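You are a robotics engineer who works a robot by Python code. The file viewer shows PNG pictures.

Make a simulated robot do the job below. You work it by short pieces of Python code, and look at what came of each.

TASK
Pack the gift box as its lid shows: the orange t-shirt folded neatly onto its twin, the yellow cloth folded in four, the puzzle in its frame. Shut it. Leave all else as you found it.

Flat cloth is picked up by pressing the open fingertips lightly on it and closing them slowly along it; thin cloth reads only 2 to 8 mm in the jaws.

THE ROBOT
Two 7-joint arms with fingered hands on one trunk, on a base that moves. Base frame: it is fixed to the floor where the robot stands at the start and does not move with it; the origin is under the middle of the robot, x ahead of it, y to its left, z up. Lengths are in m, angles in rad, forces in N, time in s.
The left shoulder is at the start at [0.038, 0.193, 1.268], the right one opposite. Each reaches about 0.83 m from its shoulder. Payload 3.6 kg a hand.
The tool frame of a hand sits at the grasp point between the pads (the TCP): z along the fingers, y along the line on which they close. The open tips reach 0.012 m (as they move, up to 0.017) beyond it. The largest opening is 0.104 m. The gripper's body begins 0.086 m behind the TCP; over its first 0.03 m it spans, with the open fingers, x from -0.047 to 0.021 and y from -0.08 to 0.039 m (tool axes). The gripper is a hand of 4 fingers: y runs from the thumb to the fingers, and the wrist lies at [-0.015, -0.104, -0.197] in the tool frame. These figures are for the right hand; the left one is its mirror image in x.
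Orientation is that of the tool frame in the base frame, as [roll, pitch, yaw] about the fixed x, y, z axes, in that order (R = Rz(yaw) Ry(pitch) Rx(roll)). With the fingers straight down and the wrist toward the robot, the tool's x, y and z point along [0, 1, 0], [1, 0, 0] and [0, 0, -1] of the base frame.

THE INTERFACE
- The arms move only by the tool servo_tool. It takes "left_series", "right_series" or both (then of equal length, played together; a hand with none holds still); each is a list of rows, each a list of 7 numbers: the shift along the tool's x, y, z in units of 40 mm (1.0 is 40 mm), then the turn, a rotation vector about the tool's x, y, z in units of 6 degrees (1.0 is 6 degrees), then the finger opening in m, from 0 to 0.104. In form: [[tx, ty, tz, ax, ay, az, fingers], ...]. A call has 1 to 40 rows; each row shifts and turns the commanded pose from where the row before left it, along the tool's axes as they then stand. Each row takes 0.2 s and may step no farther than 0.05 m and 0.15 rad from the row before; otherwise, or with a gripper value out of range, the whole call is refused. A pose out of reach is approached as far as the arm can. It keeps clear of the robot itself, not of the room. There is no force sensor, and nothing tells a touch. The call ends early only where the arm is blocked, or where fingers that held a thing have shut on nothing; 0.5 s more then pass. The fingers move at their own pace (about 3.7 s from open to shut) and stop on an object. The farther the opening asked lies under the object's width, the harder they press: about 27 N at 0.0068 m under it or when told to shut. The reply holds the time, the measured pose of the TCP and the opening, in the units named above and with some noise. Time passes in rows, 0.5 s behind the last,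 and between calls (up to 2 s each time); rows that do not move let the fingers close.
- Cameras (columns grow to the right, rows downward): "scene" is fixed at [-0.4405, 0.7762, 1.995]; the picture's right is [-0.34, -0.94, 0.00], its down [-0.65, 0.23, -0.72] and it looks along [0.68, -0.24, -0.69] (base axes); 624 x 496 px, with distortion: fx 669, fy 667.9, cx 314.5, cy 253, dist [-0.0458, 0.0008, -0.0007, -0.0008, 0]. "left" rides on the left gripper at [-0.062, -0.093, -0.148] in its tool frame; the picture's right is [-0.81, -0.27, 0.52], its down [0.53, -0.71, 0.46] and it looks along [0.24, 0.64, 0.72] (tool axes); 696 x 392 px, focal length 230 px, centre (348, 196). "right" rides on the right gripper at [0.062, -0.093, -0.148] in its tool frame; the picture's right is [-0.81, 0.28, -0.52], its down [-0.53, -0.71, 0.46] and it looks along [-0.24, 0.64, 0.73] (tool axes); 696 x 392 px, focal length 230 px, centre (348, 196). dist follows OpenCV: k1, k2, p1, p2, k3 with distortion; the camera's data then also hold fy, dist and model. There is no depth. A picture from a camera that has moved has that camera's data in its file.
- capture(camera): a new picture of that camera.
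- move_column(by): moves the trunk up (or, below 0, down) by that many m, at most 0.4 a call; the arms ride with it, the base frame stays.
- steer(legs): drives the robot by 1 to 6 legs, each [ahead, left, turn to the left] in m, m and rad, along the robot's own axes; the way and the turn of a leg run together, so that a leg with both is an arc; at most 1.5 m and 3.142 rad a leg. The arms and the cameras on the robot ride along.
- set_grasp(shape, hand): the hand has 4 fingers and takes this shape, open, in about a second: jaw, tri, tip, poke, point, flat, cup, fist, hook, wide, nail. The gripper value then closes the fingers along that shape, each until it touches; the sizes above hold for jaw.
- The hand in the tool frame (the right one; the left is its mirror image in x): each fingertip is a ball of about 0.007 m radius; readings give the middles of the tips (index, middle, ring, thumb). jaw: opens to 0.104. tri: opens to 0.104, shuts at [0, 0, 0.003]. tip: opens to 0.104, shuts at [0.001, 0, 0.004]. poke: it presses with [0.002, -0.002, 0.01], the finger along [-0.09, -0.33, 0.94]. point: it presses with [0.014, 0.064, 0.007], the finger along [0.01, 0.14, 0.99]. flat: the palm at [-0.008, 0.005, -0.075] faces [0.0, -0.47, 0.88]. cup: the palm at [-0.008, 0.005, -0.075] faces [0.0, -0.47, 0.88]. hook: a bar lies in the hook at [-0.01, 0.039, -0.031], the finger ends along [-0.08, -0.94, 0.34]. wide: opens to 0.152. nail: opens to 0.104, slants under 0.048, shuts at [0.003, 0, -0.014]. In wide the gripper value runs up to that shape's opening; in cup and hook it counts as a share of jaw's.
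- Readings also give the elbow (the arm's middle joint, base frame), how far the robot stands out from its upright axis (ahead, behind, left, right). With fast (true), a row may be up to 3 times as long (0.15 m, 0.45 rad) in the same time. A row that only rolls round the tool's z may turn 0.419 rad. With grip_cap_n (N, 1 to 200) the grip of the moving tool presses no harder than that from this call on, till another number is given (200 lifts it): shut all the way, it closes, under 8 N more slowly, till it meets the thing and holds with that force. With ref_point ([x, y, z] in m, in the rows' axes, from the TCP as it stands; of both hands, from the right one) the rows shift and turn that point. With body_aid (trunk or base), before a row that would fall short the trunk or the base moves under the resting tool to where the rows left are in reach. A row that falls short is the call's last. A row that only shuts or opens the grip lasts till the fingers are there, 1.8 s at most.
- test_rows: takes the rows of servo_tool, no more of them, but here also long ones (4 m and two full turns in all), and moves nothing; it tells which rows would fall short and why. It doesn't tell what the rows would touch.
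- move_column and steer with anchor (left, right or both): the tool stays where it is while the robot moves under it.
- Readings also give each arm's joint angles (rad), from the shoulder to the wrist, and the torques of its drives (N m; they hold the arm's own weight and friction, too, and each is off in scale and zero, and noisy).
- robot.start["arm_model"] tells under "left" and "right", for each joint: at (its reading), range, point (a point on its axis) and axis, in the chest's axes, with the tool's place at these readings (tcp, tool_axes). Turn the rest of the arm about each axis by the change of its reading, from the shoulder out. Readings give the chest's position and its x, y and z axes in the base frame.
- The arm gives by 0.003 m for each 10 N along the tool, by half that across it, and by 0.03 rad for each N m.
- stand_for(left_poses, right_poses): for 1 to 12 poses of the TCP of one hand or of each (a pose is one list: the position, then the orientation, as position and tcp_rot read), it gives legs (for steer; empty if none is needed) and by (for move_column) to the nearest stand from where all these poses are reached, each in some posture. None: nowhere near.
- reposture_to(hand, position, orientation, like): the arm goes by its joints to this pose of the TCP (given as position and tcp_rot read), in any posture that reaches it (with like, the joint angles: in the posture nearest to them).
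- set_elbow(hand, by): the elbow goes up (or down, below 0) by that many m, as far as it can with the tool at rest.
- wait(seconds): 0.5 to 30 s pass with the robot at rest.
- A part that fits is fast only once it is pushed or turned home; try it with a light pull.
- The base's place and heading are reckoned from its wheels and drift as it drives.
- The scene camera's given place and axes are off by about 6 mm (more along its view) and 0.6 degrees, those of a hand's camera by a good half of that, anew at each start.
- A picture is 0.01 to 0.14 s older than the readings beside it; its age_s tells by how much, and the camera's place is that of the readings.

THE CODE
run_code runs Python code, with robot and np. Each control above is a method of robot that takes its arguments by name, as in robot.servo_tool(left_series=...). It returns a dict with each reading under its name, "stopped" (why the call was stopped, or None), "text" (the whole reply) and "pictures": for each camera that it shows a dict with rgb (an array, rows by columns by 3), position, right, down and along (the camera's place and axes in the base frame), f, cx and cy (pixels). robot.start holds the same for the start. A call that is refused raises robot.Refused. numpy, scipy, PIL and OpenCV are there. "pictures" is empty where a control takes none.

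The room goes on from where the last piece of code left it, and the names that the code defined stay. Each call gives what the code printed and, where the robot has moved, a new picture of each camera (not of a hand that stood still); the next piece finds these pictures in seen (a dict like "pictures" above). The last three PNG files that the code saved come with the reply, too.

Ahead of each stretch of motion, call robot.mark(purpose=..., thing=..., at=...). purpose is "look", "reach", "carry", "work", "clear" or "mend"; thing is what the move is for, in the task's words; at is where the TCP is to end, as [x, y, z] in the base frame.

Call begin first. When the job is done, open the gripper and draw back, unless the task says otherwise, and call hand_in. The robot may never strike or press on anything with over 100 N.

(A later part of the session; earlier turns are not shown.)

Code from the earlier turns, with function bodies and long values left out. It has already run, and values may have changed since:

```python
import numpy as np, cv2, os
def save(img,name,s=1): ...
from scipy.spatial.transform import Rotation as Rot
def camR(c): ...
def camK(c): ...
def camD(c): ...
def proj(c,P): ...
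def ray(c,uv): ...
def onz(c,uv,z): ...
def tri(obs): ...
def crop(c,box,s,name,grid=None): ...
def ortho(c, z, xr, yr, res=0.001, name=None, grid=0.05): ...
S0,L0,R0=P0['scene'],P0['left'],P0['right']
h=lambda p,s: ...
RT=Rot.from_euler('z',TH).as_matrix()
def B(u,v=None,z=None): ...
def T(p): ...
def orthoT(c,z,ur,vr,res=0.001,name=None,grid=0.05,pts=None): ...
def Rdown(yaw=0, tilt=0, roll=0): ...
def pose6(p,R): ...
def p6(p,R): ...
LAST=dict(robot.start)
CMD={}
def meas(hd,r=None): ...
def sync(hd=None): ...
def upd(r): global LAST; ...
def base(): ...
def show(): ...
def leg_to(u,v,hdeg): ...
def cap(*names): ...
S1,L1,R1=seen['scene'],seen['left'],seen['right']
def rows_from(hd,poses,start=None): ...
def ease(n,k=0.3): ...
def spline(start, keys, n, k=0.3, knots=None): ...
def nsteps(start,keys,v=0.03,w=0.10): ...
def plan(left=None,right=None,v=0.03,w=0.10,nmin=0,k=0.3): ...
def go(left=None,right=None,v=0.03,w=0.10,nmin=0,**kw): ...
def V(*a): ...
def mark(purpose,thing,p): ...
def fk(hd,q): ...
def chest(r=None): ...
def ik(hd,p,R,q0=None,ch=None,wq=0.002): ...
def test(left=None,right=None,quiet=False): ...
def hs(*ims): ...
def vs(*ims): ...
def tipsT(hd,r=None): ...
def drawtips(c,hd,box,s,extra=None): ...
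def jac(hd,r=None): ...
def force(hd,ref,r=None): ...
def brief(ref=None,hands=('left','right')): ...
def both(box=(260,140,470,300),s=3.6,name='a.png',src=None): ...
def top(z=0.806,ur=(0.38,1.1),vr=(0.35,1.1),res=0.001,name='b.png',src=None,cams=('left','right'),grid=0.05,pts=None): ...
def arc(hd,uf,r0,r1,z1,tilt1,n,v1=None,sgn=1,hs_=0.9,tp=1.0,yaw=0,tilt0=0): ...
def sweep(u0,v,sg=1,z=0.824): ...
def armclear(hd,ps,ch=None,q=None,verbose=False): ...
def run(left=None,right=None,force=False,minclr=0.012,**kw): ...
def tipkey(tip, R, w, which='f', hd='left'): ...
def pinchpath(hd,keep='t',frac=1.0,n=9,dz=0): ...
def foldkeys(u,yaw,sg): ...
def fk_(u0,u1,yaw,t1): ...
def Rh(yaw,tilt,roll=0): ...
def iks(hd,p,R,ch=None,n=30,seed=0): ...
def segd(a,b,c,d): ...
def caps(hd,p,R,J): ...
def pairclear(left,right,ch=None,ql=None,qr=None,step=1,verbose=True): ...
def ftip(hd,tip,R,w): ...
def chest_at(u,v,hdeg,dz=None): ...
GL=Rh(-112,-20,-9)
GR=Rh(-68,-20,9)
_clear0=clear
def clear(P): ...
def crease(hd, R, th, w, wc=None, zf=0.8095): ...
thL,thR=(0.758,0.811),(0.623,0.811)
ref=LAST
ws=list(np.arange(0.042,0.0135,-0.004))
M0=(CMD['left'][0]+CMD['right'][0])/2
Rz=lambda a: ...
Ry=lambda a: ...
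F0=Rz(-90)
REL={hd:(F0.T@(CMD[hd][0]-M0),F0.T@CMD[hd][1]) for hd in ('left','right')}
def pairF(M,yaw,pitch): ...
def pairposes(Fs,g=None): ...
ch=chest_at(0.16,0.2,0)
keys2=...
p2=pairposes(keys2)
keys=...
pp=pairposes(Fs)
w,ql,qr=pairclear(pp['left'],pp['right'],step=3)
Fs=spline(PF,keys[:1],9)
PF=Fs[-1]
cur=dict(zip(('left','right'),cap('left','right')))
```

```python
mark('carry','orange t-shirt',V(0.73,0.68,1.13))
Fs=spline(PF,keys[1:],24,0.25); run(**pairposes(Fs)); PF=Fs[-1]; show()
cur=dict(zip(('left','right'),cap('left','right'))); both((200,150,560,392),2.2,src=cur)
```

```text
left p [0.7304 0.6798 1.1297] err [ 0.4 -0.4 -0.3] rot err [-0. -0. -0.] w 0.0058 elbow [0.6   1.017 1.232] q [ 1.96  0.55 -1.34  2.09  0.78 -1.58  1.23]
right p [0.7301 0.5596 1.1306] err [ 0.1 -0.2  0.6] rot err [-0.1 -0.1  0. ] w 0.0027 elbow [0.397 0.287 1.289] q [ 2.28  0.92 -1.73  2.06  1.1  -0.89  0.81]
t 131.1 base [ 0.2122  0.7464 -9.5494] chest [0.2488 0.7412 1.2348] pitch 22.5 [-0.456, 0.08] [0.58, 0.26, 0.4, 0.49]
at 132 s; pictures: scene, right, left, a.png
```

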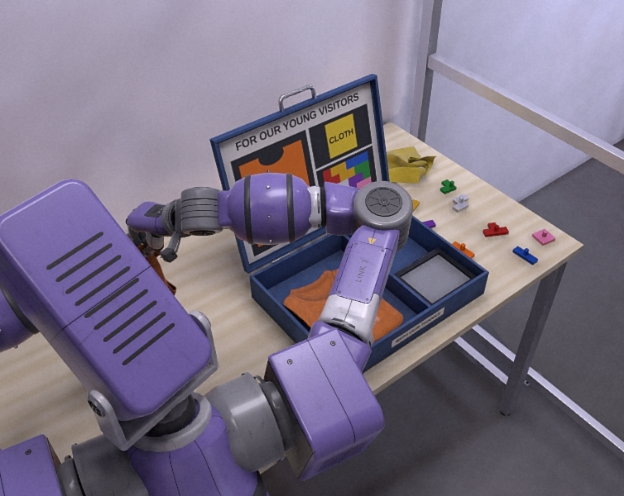

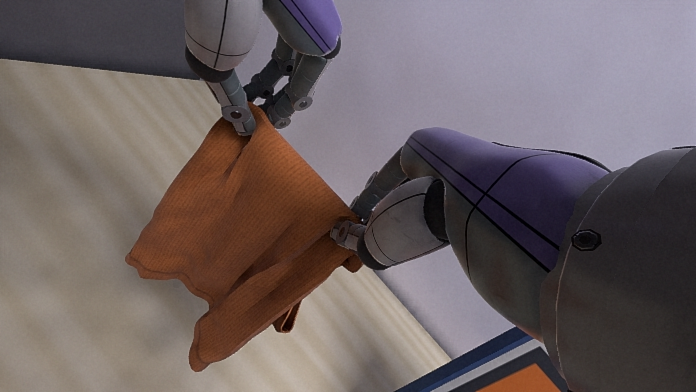

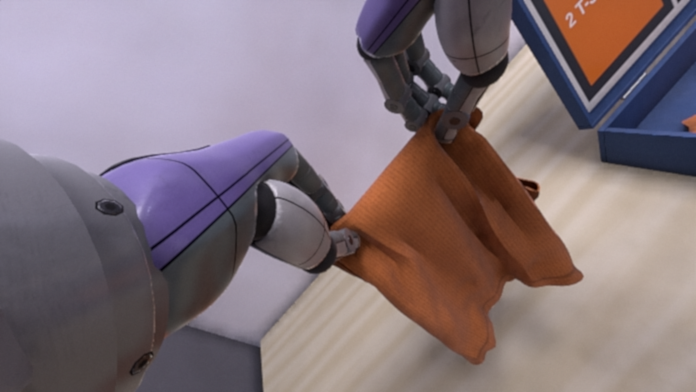

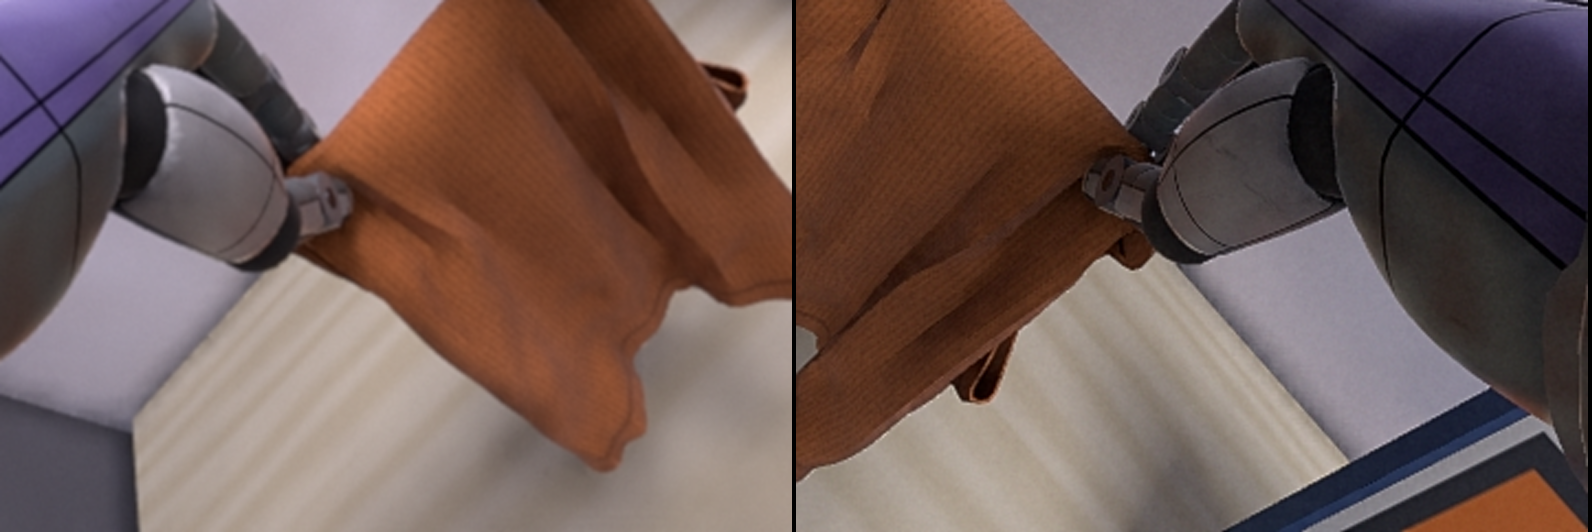

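```python
Lc,Rc=cur['left'],cur['right']
lows=[]
for k,o in {'hemL':[(Lc,(478,363)),(Rc,(126,261))],'hemR':[(Lc,(583,277)),(Rc,(195,371))],'slv':[(Lc,(538,192)),(Rc,(287,332))]}.items():
    p,r=tri(o); print(k,T(p),r); lows.append(T(p)[2])
assert min(lows)>0.888
b=base(); mark('carry','orange t-shirt',V(0.70,0.255,1.13))
upd(robot.steer(legs=[leg_to(b[0]-0.035,b[1]-0.425,b[2])])); sync(); show()
cur=dict(zip(('left','right'),cap('left','right'))); top(src=cur,ur=(0.42,0.85),vr=(-0.02,0.40),res=0.0006,z=0.827,grid=0.02)
```

```text
hemL [0.685  0.6932 0.9243] [ 0.5592  0.5103  0.5777 -0.4953]
hemR [0.6658 0.5577 0.9327] [ 0.36    0.3281  0.3668 -0.3136]
slv [0.7106 0.5261 1.0132] [-0.9967 -0.9143 -1.0109  0.8759]
left p [0.6926 0.2592 1.1302] err [0. 0. 0.] rot err [0. 0. 0.] w 0.0058 elbow [0.561 0.597 1.233] q [ 1.96  0.55 -1.34  2.09  0.78 -1.58  1.22]
right p [0.6928 0.139  1.1304] err [0. 0. 0.] rot err [0. 0. 0.] w 0.0027 elbow [ 0.36  -0.135  1.289] q [ 2.28  0.92 -1.73  2.06  1.1  -0.89  0.82]
t 136.5 base [ 0.1753  0.3242 -9.4348] chest [0.2112 0.3189 1.2348] pitch 22.5 [-0.456, 0.08] [0.58, 0.26, 0.4, 0.49]
at 137 s; pictures: scene, right, left, b.png
```

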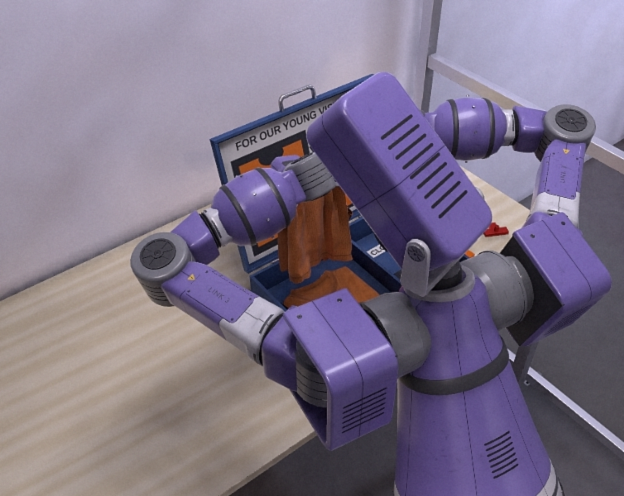

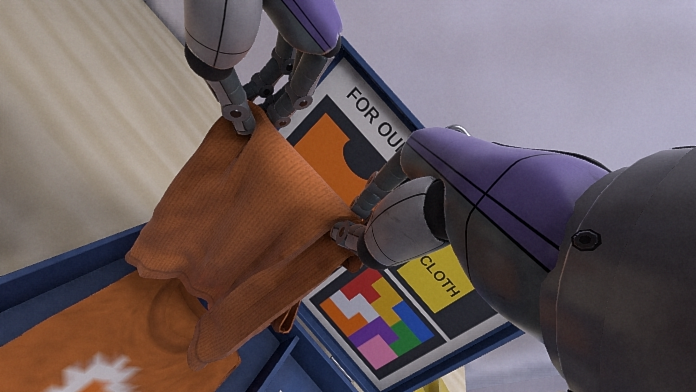

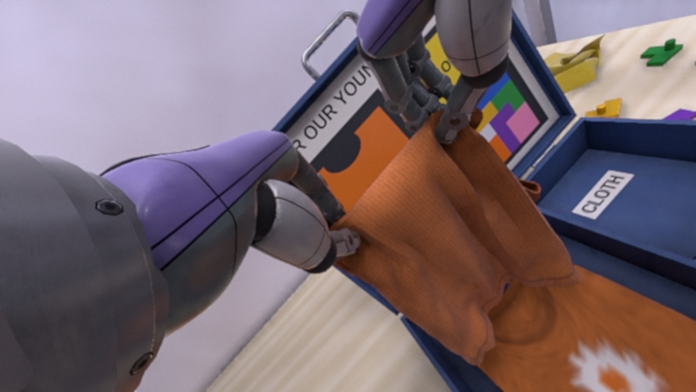

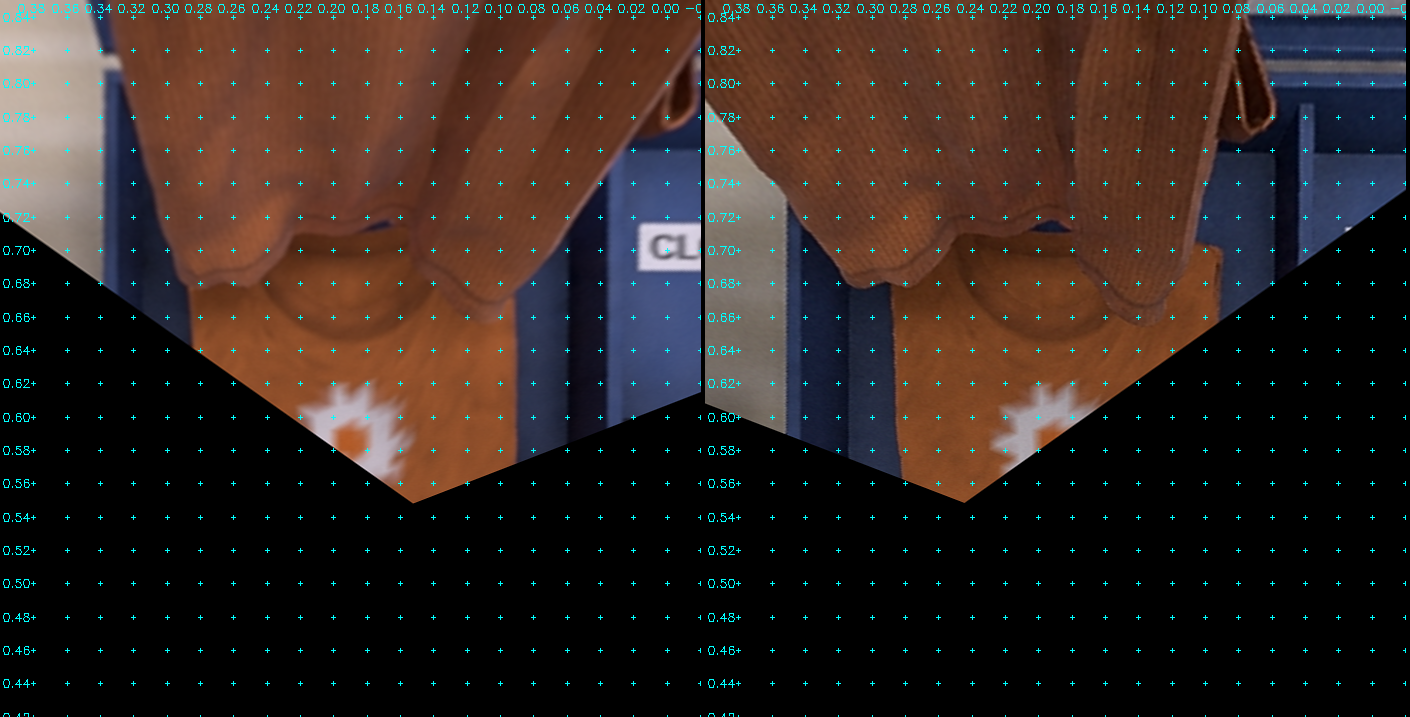

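```python
Mn=(CMD['left'][0]+CMD['right'][0])/2
Fn=CMD['left'][1]@REL['left'][1].T; PF=(Mn,Fn,0); print(Mn,Rot.from_matrix(Fn).as_euler('zyx',degrees=True))
REL={hd:(Fn.T@(CMD[hd][0]-Mn),Fn.T@CMD[hd][1]) for hd in ('left','right')}
vc=0.189
k1=[pairF((0.745,vc,1.10),0,36),pairF((0.772,vc,1.058),0,34)]
k2=[pairF((0.755,vc,1.04),0,34),pairF((0.715,vc,1.03),0,34),pairF((0.66,vc,1.003),0,34),pairF((0.602,vc,0.96),0,32)]
F1=spline(PF,k1,9); F2=spline(F1[-1],k2,14,0.2); pp=pairposes(F1+[F1[-1]]+F2)
test(**pp); w,_,_=pairclear(pp['left'],pp['right'],step=4)
mark('carry','orange t-shirt',V(0.602,0.249,0.96))
run(**pp); PF=F2[-1]; show()
cur=dict(zip(('left','right'),cap('left','right'))); top(src=cur,ur=(0.42,0.85),vr=(-0.02,0.40),res=0.0006,z=0.835,grid=0.02)
```

```text
[0.6927 0.1991 1.1303] [  0.1416 -37.9099   0.0894]
TEST: every row is in reach
[0.74 0.25 1.11] [ 1.92  0.52 -1.37  1.91  0.75 -1.45  1.14] 0.000 | [0.74 0.13 1.11] [ 2.22  0.84 -1.76  1.86  1.14 -0.81  0.71] 0.000 gap 0.025 5 5 env 0.185
[0.77 0.25 1.06] [ 1.85  0.5  -1.4   1.76  0.72 -1.32  1.08] 0.000 | [0.77 0.13 1.06] [ 2.13  0.74 -1.79  1.69  1.16 -0.73  0.64] 0.000 gap 0.025 5 5 env 0.135
[0.76 0.25 1.04] [ 1.82  0.51 -1.42  1.79  0.68 -1.32  1.12] 0.000 | [0.76 0.13 1.04] [ 2.1   0.76 -1.79  1.73  1.09 -0.72  0.69] 0.000 gap 0.025 5 5 env 0.138
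[0.7  0.25 1.02] [ 1.76  0.54 -1.45  2.03  0.59 -1.46  1.27] 0.000 | [0.7  0.13 1.02] [ 2.05  0.91 -1.79  2.01  0.89 -0.79  0.87] 0.000 gap 0.025 5 5 env 0.193
[0.64 0.25 0.99] [ 1.68  0.52 -1.52  2.19  0.48 -1.57  1.41] 0.000 | [0.64 0.13 0.99] [ 1.96  1.02 -1.8   2.21  0.7  -0.84  1.  ] 0.000 gap 0.025 5 5 env 0.189
[0.6  0.25 0.96] [ 1.62  0.5  -1.58  2.26  0.41 -1.63  1.49] 0.000 | [0.6  0.13 0.96] [ 1.88  1.08 -1.83  2.31  0.57 -0.86  1.07] 0.000 gap 0.025 5 5 env 0.161
left p [0.602  0.2495 0.9595] err [ 0.   0.4 -0.4] rot err [ 0.1 -0.2 -0.1] w 0.0058 elbow [0.548 0.584 1.128] q [ 1.61  0.5  -1.57  2.26  0.4  -1.64  1.48]
right p [0.6019 0.1297 0.9604] err [-0.2  0.8  0.3] rot err [ 0.1 -0.2  0.2] w 0.0027 elbow [ 0.323 -0.161  1.209] q [ 1.91  1.08 -1.86  2.31  0.56 -0.85  1.09]
t 142.2 base [ 0.1752  0.324  -9.4348] chest [0.2112 0.319  1.2341] pitch 22.6 [-0.456, 0.08] [0.5, 0.26, 0.37, 0.52]
at 142 s; pictures: scene, right, left, b.png
```

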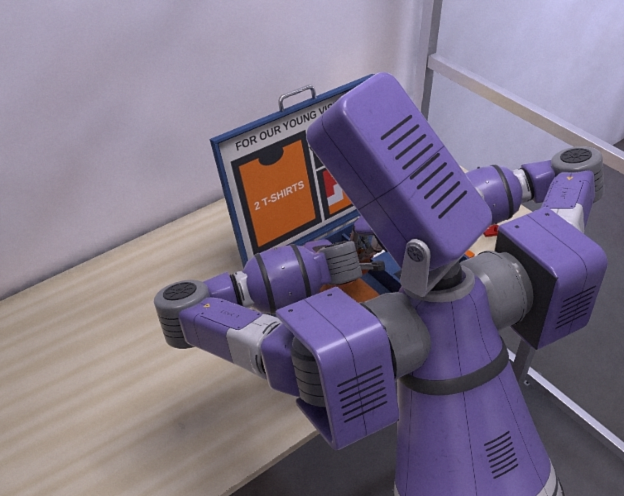

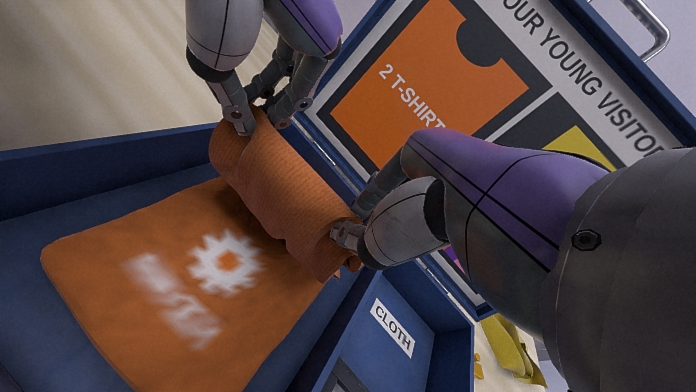

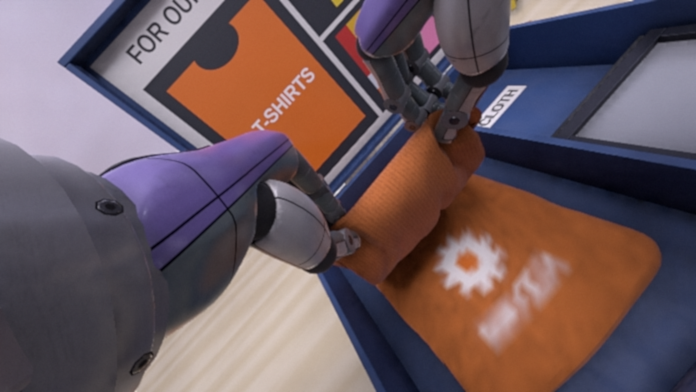

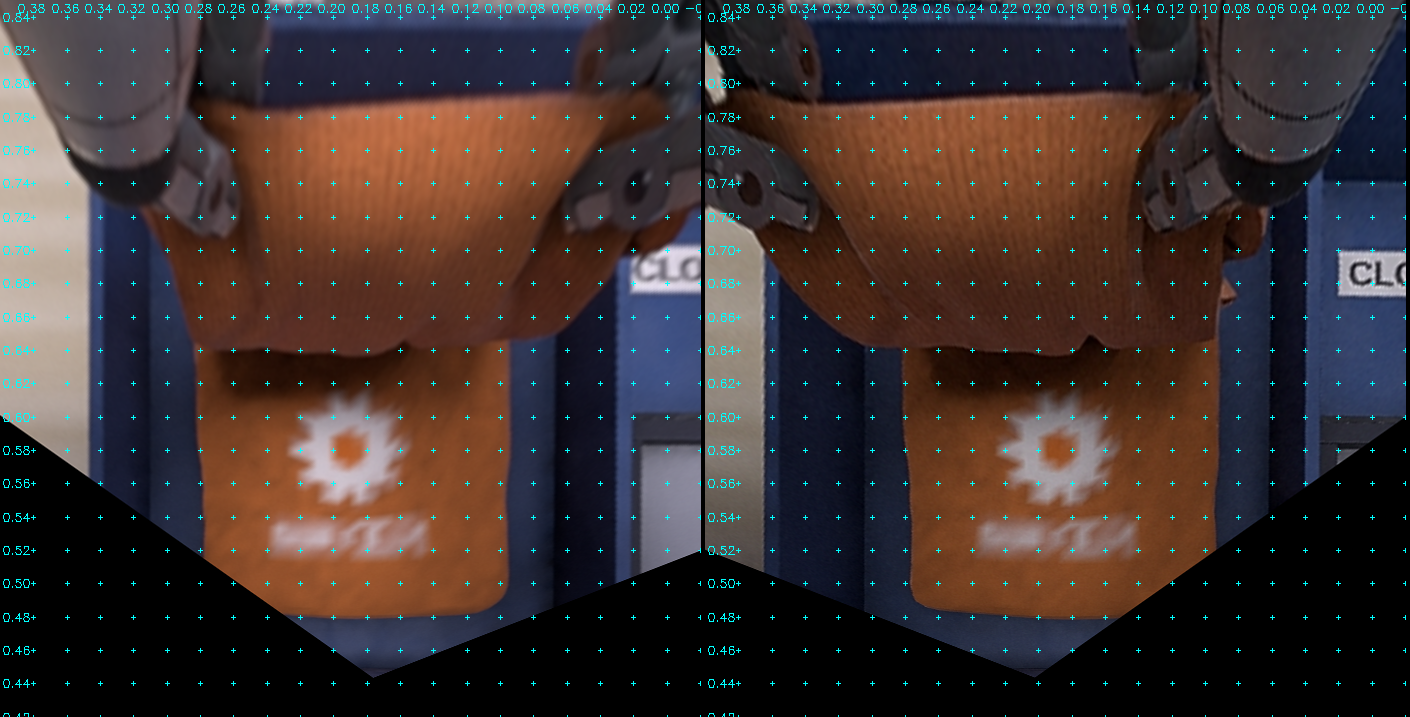

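```python
vc=0.187
k3=[pairF((0.545,vc,0.905),0,29),pairF((0.515,vc,0.868),0,25),pairF((0.507,vc,0.848),0,23)]
F3=spline(PF,k3,13,0.3); pp=pairposes(F3)
test(**pp); w,_,_=pairclear(pp['left'],pp['right'],step=4)
mark('carry','orange t-shirt',V(0.507,0.247,0.848))
ref=LAST
run(**pp); PF=F3[-1]; show()
cur=dict(zip(('left','right'),cap('left','right'))); top(src=cur,ur=(0.42,0.85),vr=(-0.02,0.40),res=0.0006,z=0.848,grid=0.02)
```

```text
TEST: every row is in reach
[0.6  0.25 0.96] [ 1.61  0.5  -1.58  2.27  0.4  -1.64  1.49] 0.000 | [0.6  0.13 0.96] [ 1.9   1.08 -1.86  2.32  0.55 -0.85  1.09] 0.000 gap 0.025 5 5 env 0.159
[0.56 0.25 0.92] [ 1.52  0.46 -1.65  2.3   0.31 -1.69  1.56] 0.000 | [0.56 0.13 0.92] [ 1.8   1.13 -1.9   2.38  0.41 -0.86  1.15] 0.000 gap 0.025 5 5 env 0.126
[0.52 0.25 0.88] [ 1.43  0.44 -1.73  2.29  0.23 -1.69  1.62] 0.000 | [0.52 0.13 0.88] [ 1.69  1.15 -1.95  2.39  0.29 -0.86  1.2 ] 0.000 gap 0.025 5 5 env 0.088
[0.51 0.25 0.85] [ 1.37  0.44 -1.76  2.25  0.21 -1.63  1.64] 0.000 | [0.51 0.13 0.85] [ 1.62  1.13 -1.98  2.35  0.25 -0.84  1.23] 0.000 gap 0.025 5 5 env 0.061
left p [0.5067 0.2467 0.8494] err [-0.3 -0.4  1.5] rot err [-0.1 -0.3 -0.2] w 0.0057 elbow [0.517 0.57  1.058] q [ 1.37  0.44 -1.76  2.25  0.2  -1.63  1.64]
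right p [0.507  0.1279 0.8499] err [-0.1  1.1  1.8] rot err [ 0.2 -0.3  0.1] w 0.0026 elbow [ 0.295 -0.165  1.163] q [ 1.62  1.13 -1.97  2.35  0.24 -0.83  1.23]
t 145.4 base [ 0.1752  0.324  -9.4348] chest [0.2106 0.3192 1.235 ] pitch 22.4 [-0.456, 0.08] [0.41, 0.26, 0.36, 0.53]
at 145 s; pictures: scene, right, left, b.png
```

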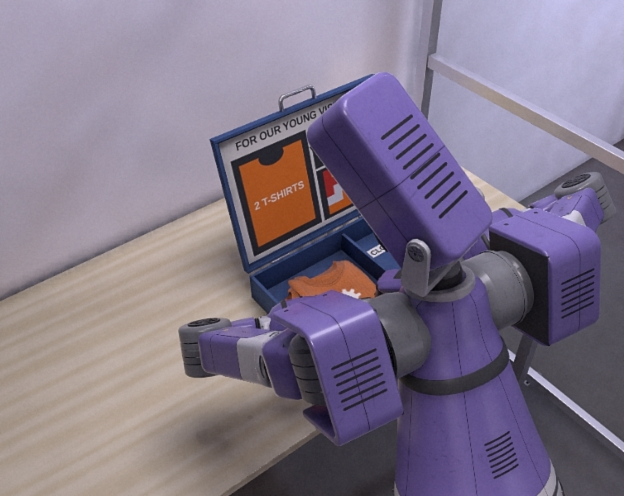

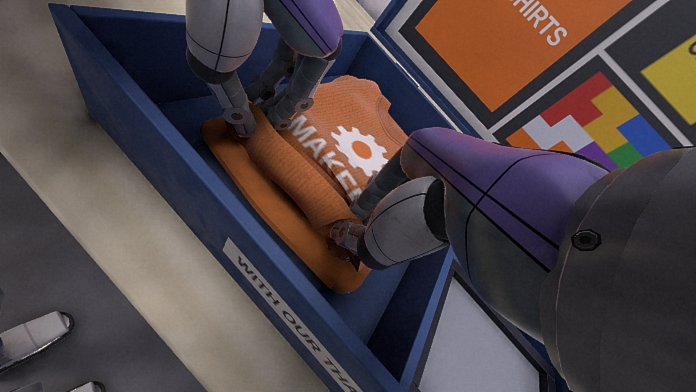

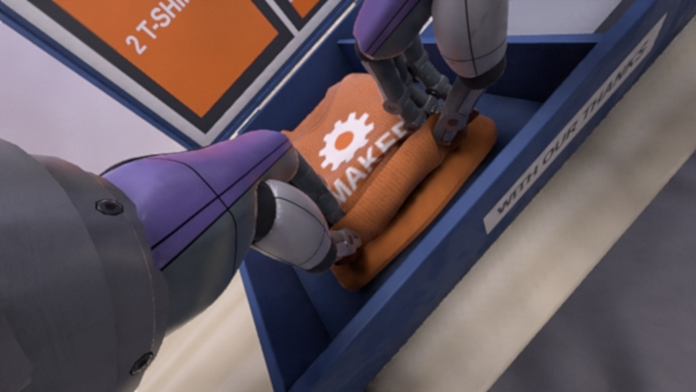

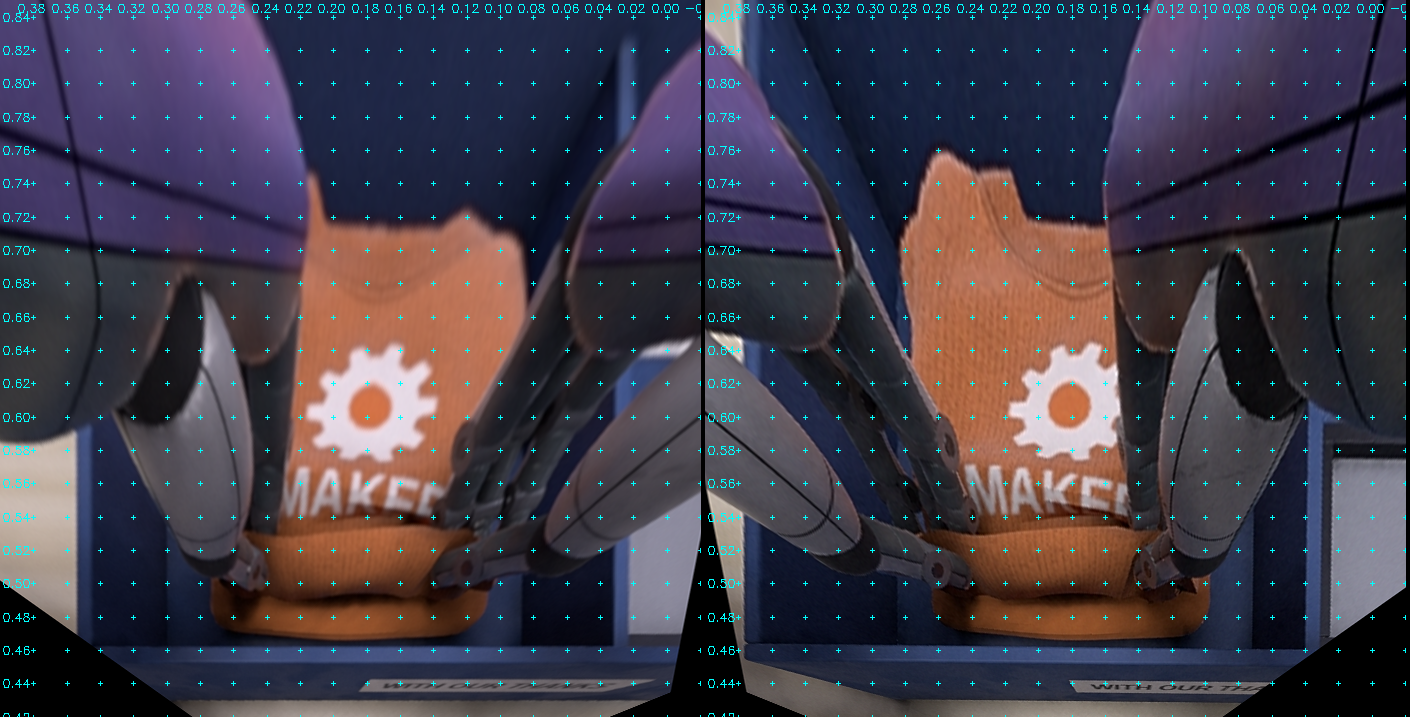

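```python
F4=spline(PF,[pairF((0.498,0.188,0.851),0,23)],3)
pp=pairposes(F4)
mark('clear','orange t-shirt',V(0.52,0.25,0.96))
o1=pairposes([pairF((0.498,0.188,0.852),0,22)]*2,g=0.014); o2=pairposes([pairF((0.499,0.188,0.853),0,20)]*2,g=0.024)
F5=spline(pairF((0.499,0.188,0.853),0,20),[pairF((0.494,0.188,0.872),0,12),pairF((0.50,0.188,0.91),0,10),pairF((0.55,0.188,0.965),0,12)],12); o3=pairposes(F5,g=0.026)
pp={hd:pp[hd]+o1[hd]+o2[hd]+o3[hd] for hd in pp}
test(**pp); w,_,_=pairclear(pp['left'],pp['right'],step=4)
run(**pp); PF=F5[-1]; show()
cur=dict(zip(('left','right'),cap('left','right'))); top(src=cur,ur=(0.42,0.85),vr=(-0.02,0.40),res=0.0006,z=0.848,grid=0.02)
```

```text
TEST: every row is in reach
[0.5  0.25 0.85] [ 1.36  0.43 -1.77  2.27  0.2  -1.66  1.65] 0.000 | [0.5  0.13 0.85] [ 1.61  1.14 -1.98  2.38  0.23 -0.85  1.23] 0.000 gap 0.025 5 5 env 0.065
[0.5  0.25 0.85] [ 1.37  0.44 -1.73  2.26  0.27 -1.63  1.64] 0.000 | [0.5  0.13 0.85] [ 1.66  1.13 -1.98  2.36  0.35 -0.85  1.18] 0.000 gap 0.025 5 5 env 0.069
[0.49 0.25 0.88] [ 1.41  0.47 -1.62  2.28  0.51 -1.6   1.59] 0.000 | [0.49 0.13 0.88] [ 1.8   1.11 -1.98  2.36  0.71 -0.89  1.04] 0.000 gap 0.025 5 5 env 0.099
[0.51 0.25 0.93] [ 1.52  0.48 -1.48  2.31  0.72 -1.66  1.55] 0.000 | [0.51 0.13 0.93] [ 1.96  1.11 -1.91  2.37  1.   -0.96  0.92] 0.000 gap 0.025 5 5 env 0.158
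[0.55 0.25 0.96] [ 1.59  0.5  -1.4   2.25  0.82 -1.64  1.47] 0.000 | [0.55 0.13 0.97] [ 2.03  1.06 -1.85  2.28  1.14 -0.97  0.85] 0.000 gap 0.025 5 5 env 0.188
left p [0.55   0.2484 0.9646] err [ 0.   0.3 -0.3] rot err [-0.   0.2 -0.1] w 0.0237 elbow [0.548 0.584 1.128] q [ 1.59  0.5  -1.4   2.24  0.82 -1.64  1.46]
right p [0.5503 0.1284 0.9654] err [0.2 0.5 0.3] rot err [ 0.2  0.2 -0.1] w 0.0276 elbow [ 0.329 -0.158  1.233] q [ 2.03  1.06 -1.86  2.28  1.14 -0.97  0.85]
t 149.7 base [ 0.1752  0.324  -9.4348] chest [0.2106 0.3191 1.2357] pitch 22.4 [-0.456, 0.08] [0.47, 0.26, 0.38, 0.52]
at 150 s; pictures: scene, right, left, b.png
```

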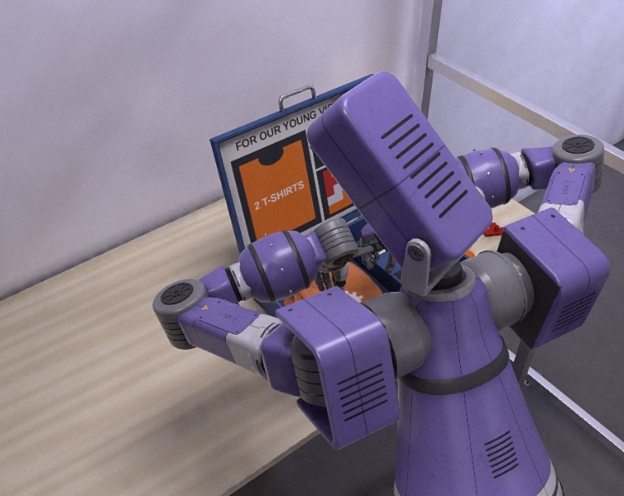

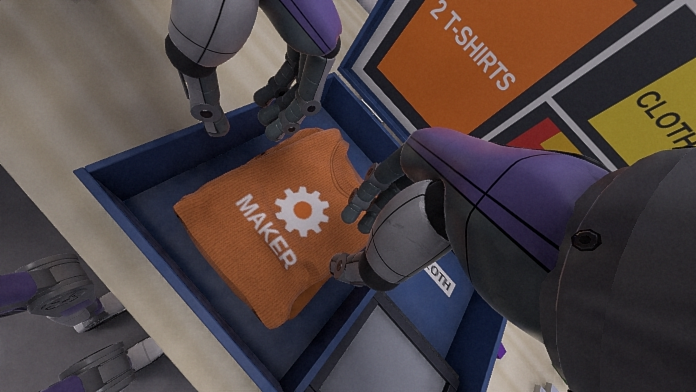

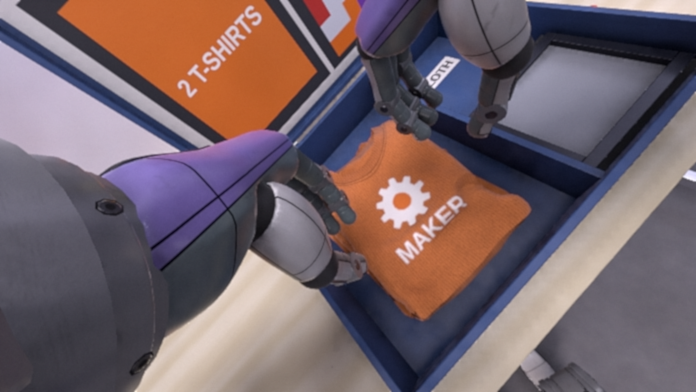

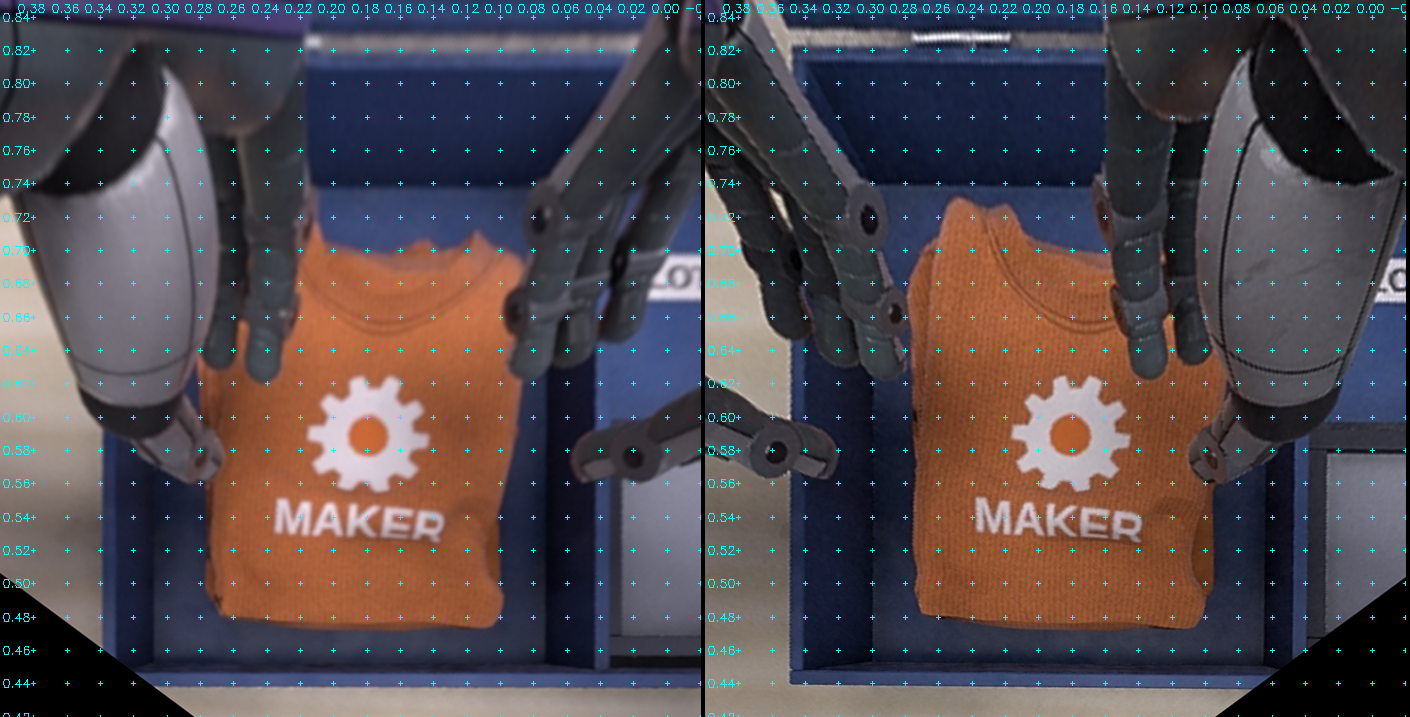

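```python
for k,o in {'railpost_top':[(R0,h((975,52),2)),(S0,h((1088,135),2.5))],'railpost_bot':[(R0,h((957,70),2)),(S0,h((1070,170),2.5))]}.items():
    p,r=tri(o); print(k,T(p),r)
print('floorbar L0',T(onz(L0,h([(1090,295),(1390,385),(1055,332),(1140,362)],2),0.03)))
print('floorbar R0',T(onz(R0,h([(676,495),(665,780),(637,485),(630,570)],2),0.03)))
print('floorbar S1',T(onz(S1,[(470,345),(620,450),(458,340),(505,385)],0.03)))
def rayv(c,uv,v):
    d=T(ray(c,uv)); p=T(c['position']); t=(v-p[1])/d[:,1]; return p+d*t[:,None]
for v in (-0.55,-0.6,-0.65): print(v,rayv(S0,[(432,56),(620,153),(430,66),(620,167)],v).round(3).tolist(),rayv(R0,[(488,26),(578,150)],v).round(3).tolist())
crop(S1,(380,0,624,496),2.2,'a.png',50);
```

```text
railpost_top [ 1.0829 -0.548   1.0464] [ 1.2944  0.4957 -1.2275  0.656 ]
railpost_bot [ 1.0767 -0.5306  1.0143] [-2.3347 -0.7886  2.109  -1.2345]
floorbar L0 [[ 0.6545 -0.6137  0.03  ]
 [ 0.2436 -0.631   0.03  ]
 [ 0.6527 -0.505   0.03  ]
 [ 0.501  -0.5136  0.03  ]]
floorbar R0 [[ 0.7058 -0.606   0.03  ]
 [ 0.1049 -0.6056  0.03  ]
 [ 0.7096 -0.4886  0.03  ]
 [ 0.4972 -0.4895  0.03  ]]
floorbar S1 [[ 0.7086 -0.54    0.03  ]
 [ 0.0985 -0.6079  0.03  ]
 [ 0.7529 -0.5218  0.03  ]
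 [ 0.5071 -0.5053  0.03  ]]
-0.55 [[1.091, -0.55, 1.037], [0.435, -0.55, 1.048], [1.094, -0.55, 1.003], [0.422, -0.55, 1.012]] [[1.089, -0.55, 1.045], [0.571, -0.55, 1.048]]
-0.6 [[1.135, -0.6, 1.004], [0.456, -0.6, 1.014], [1.138, -0.6, 0.968], [0.443, -0.6, 0.978]] [[1.168, -0.6, 1.041], [0.6, -0.6, 1.043]]
-0.65 [[1.18, -0.65, 0.97], [0.478, -0.65, 0.981], [1.183, -0.65, 0.933], [0.464, -0.65, 0.943]] [[1.247, -0.65, 1.036], [0.629, -0.65, 1.039]]
at 150 s; pictures: a.png
```

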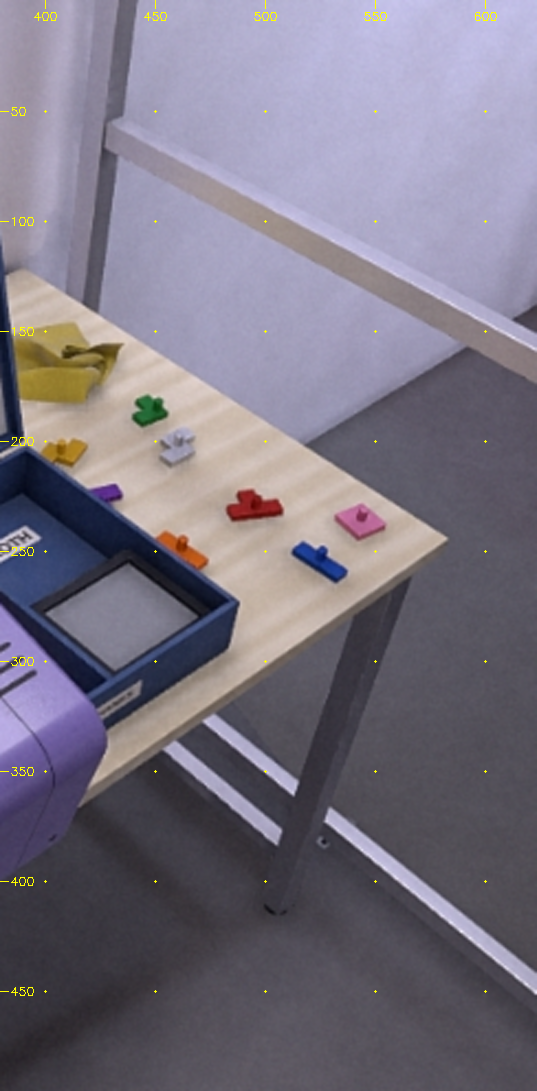

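```python
def clear(P): return min(_clear0(P),1.19-P[1],1.16-P[0],P[1]+0.525)
def rel(a,l,z,b=None):
    b=base() if b is None else b; return V(b[0],b[1],0)+Rz(b[2])@V(a,l,z)
def repost(hd,p,R,like=None):
    kw=dict(hand=hd,position=[float(x) for x in B(p)],orientation=[float(x) for x in Rot.from_matrix(RT@R).as_euler('xyz')])
    if like is not None: kw['like']=[float(x) for x in like]
    r=upd(robot.reposture_to(**kw)); sync(hd); return r
hb=base()[2]
pL=rel(0.40,0.22,0.97); pR=rel(0.50,-0.21,0.98)
qL,e,J=ik('left',pL,Rdown(hb,0),[0.4,0.35,-0.2,2.3,0.3,-1.7,0.3]); print(pL,qL,e,J[3])
qR,e,J=ik('right',pR,Rdown(hb,5),[0.8,0.1,-0.2,2.0,0.1,-1.7,0.2]); print(pR,qR,e,J[3])
ch=chest_at(0.245,-0.08,0)
for p,R in ((V(0.75,-0.29,0.98),Rdown(0,5)),(V(0.86,-0.3,0.9),Rdown(0,5)),(V(0.90,-0.3,0.812),Rdown(0,3)),(V(0.93,-0.3,0.812),Rdown(0,3)),(V(0.98,-0.38,0.83),Rdown(0,30))):
    q,e,J=ik('right',p,R,qR,ch); print(p,q.round(2),round(e,4),J[3],[round(clear(P)-.058,3) for P in (J[3],J[4],J[5])])
```

```text
[0.6059 0.4755 0.97  ] [ 0.5334  0.4196 -0.0016  2.476   0.3866 -1.9089  0.3484] 9.665623290624538e-06 [0.3502 0.6198 0.9502]
[0.6341 0.0349 0.98  ] [ 0.7472  0.2207 -0.0183  2.1709  0.2034 -1.7784  0.141 ] 7.897505110435765e-06 [0.3177 0.0371 0.9529]
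[ 0.75 -0.29  0.98] [ 0.76  0.22 -0.02  2.15  0.2  -1.77  0.14] 0.0 [ 0.4359 -0.3392  0.9544] [np.float64(0.093), np.float64(0.135), np.float64(0.162)]
[ 0.86 -0.3   0.9 ] [ 0.9   0.19 -0.06  1.58  0.17 -1.34  0.07] 0.0 [ 0.473  -0.328   0.9737] [np.float64(0.113), np.float64(0.132), np.float64(0.152)]
[ 0.9   -0.3    0.812] [ 0.99  0.15 -0.09  1.13  0.16 -1.02  0.02] 0.0 [ 0.4963 -0.3148  0.9886] [np.float64(0.128), np.float64(0.113), np.float64(0.136)]
[ 0.93  -0.3    0.812] [ 1.12  0.13 -0.09  0.91  0.16 -0.93 -0.01] 0.0001 [ 0.5262 -0.3088  1.0156] [np.float64(0.155), np.float64(0.131), np.float64(0.133)]
[ 0.98 -0.38  0.83] [ 1.08  0.3  -0.2   0.76  0.66 -0.28 -0.33] 0.0002 [ 0.5114 -0.3594  1.0151] [np.float64(0.108), np.float64(0.089), np.float64(0.072)]
at 150 s; pictures: none, as the robot has not moved
```

```python
pL=rel(0.43,0.22,0.97); pR=rel(0.47,-0.21,0.98)
qL,e,J=ik('left',pL,Rdown(hb,0),qL); qR,e,J=ik('right',pR,Rdown(hb,5),qR)
mark('clear','orange t-shirt',pL); repost('left',pL,Rdown(hb,0),qL)
mark('reach','yellow cloth',pR); repost('right',pR,Rdown(hb,5),qR); show()
```

```text
left p [0.6356 0.4704 0.97  ] err [ 0.2 -0.6  0.5] rot err [0.  0.1 0.1] w 0.0237 elbow [0.384 0.686 1.002] q [ 0.66  0.71 -0.21  2.37  0.55 -1.74  0.62]
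right p [0.6048 0.0392 0.9805] err [0. 0. 0.] rot err [0. 0. 0.] w 0.0277 elbow [ 0.279 -0.08   1.005] q [ 0.76  0.68 -0.29  2.29  0.48 -1.66  0.62]
t 155.0 base [ 0.1752  0.324  -9.4348] chest [0.211  0.3191 1.2345] pitch 22.5 [-0.456, 0.08] [0.53, 0.26, 0.47, 0.46]
at 155 s; pictures: scene, right, left
```

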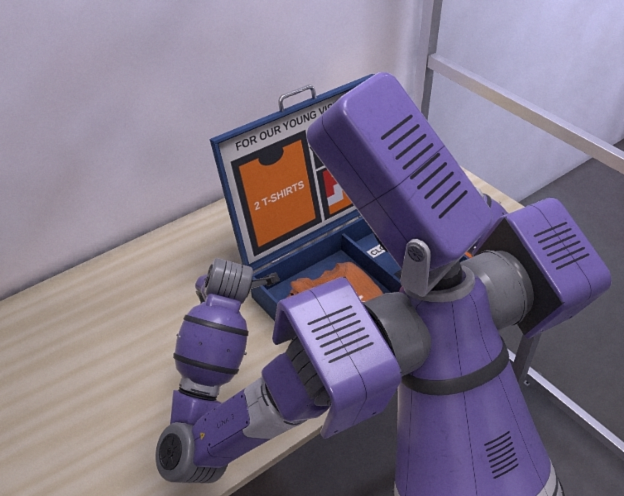

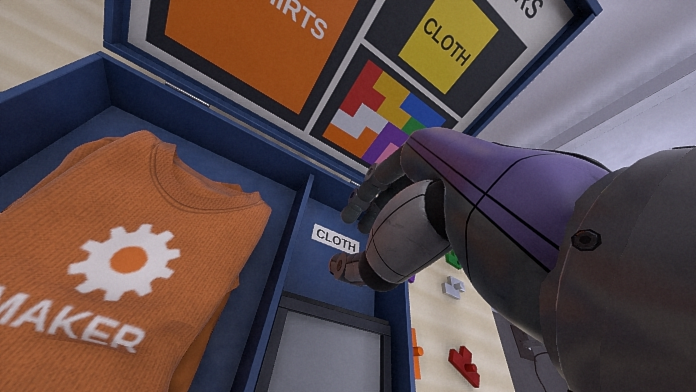

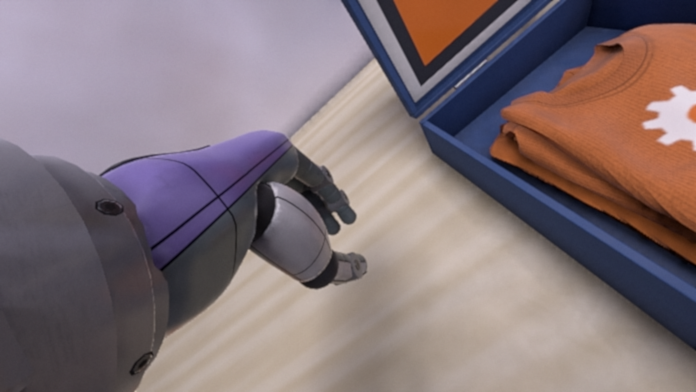

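```python
La,Ra=seen['left'],seen['right']
for k,o in {'collarL':[(La,(575,69)),(Ra,(158,140))],'shoulderL':[(La,(501,109)),(Ra,(127,135))],'collarR':[(La,(623,34)),(Ra,(257,193))]}.items():
    p,r=tri(o); print(k,T(p),r)
mark('reach','yellow cloth',V(0.715,-0.27,0.98))
upd(robot.set_elbow(hand='right',by=-0.04)); show()
if LAST['stands out'][3]<0.42:
    upd(robot.steer(legs=[leg_to(0.245,-0.055,0)])); sync(); show()
    cur=dict(zip(('left','right'),cap('left','right'))); top(src=cur,ur=(0.7,1.12),vr=(-0.5,-0.1),res=0.0006,z=0.81,grid=0.02)
```

```text
collarL [0.6728 0.2105 0.9042] [-2.602  -3.5529 -1.8822  3.8137]
shoulderL [0.7058 0.2547 0.8641] [ 3.8031  5.1882  2.5177 -5.0918]
collarR [0.6956 0.1107 0.8584] [-1.3114 -1.7961 -1.1224  2.289 ]
left p [0.6356 0.4707 0.9698] err [ 0.2 -0.3  0.3] rot err [0.  0.1 0.1] w 0.0237 elbow [0.383 0.687 1.003] q [ 0.66  0.71 -0.21  2.37  0.55 -1.74  0.62]
right p [0.605  0.0399 0.9805] err [0.1 0.7 0. ] rot err [ 0.2 -0.1  0.1] w 0.0277 elbow [ 0.284 -0.031  0.971] q [ 0.7   0.48 -0.14  2.29  0.37 -1.74  0.42]
t 155.8 base [ 0.1752  0.324  -9.4348] chest [0.2108 0.3193 1.2354] pitch 22.4 [-0.456, 0.08] [0.53, 0.26, 0.47, 0.4]
left p [0.6758 0.1743 0.9697] err [0. 0. 0.] rot err [0. 0. 0.] w 0.0237 elbow [0.391 0.345 1.003] q [ 0.66  0.71 -0.21  2.37  0.55 -1.74  0.62]
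right p [ 0.7168 -0.2556  0.9803] err [0. 0. 0.] rot err [0. 0. 0.] w 0.0277 elbow [ 0.412 -0.38   0.971] q [ 0.7   0.48 -0.15  2.29  0.37 -1.75  0.42]
t 159.7 base [ 0.2471 -0.041  -0.1529] chest [ 0.282  -0.0456  1.2354] pitch 22.4 [-0.456, 0.08] [0.53, 0.26, 0.47, 0.4]
at 160 s; pictures: scene, right, left, b.png
```

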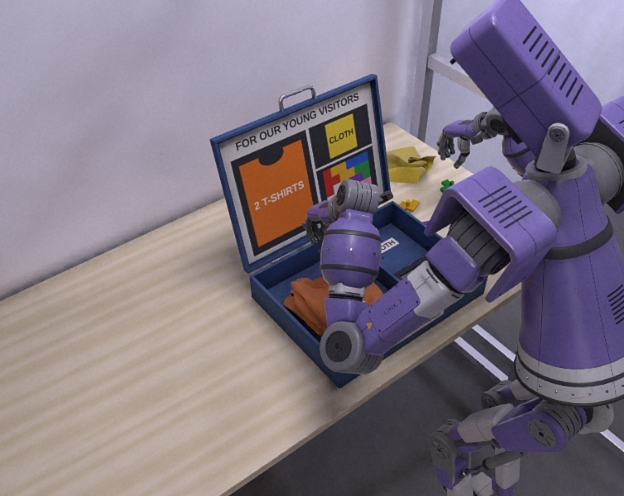

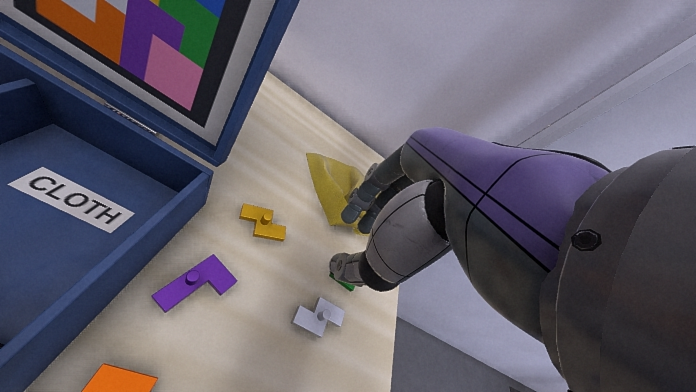

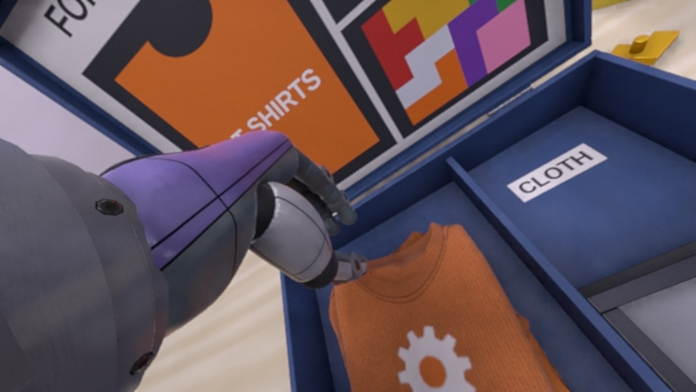

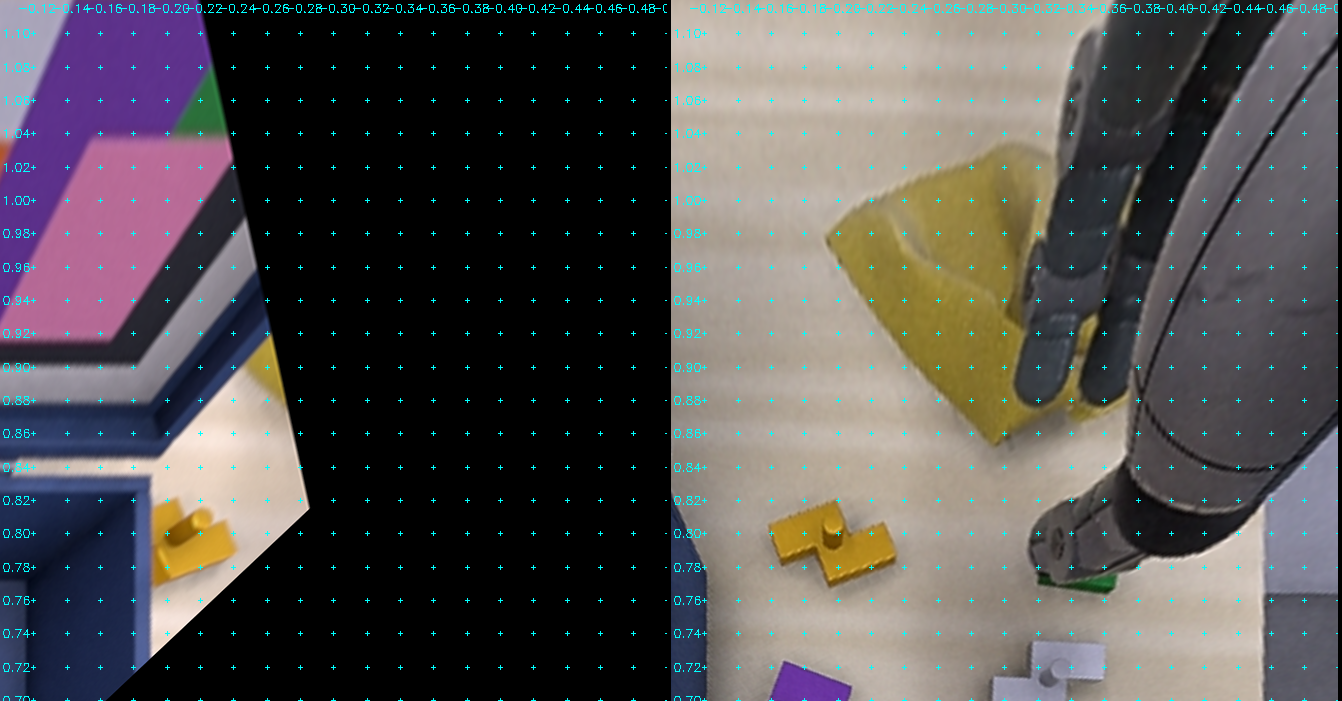

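```python
ss=[cap('scene') for i in range(4)]
Sa=dict(ss[0]); Sa['rgb']=np.mean([s['rgb'] for s in ss]+[S1['rgb'],S0['rgb']],0).astype(np.uint8)
save(hs(crop(Sa,(378,135,445,192),12,None),crop(R0,(345,40,425,108),10,None)),'a.png')
save(hs(crop(cur['right'],(290,140,390,250),7,None),crop(L0,(340,0,420,50),8,None)),'b.png')
```

```text
at 160 s; pictures: a.png, b.png
```

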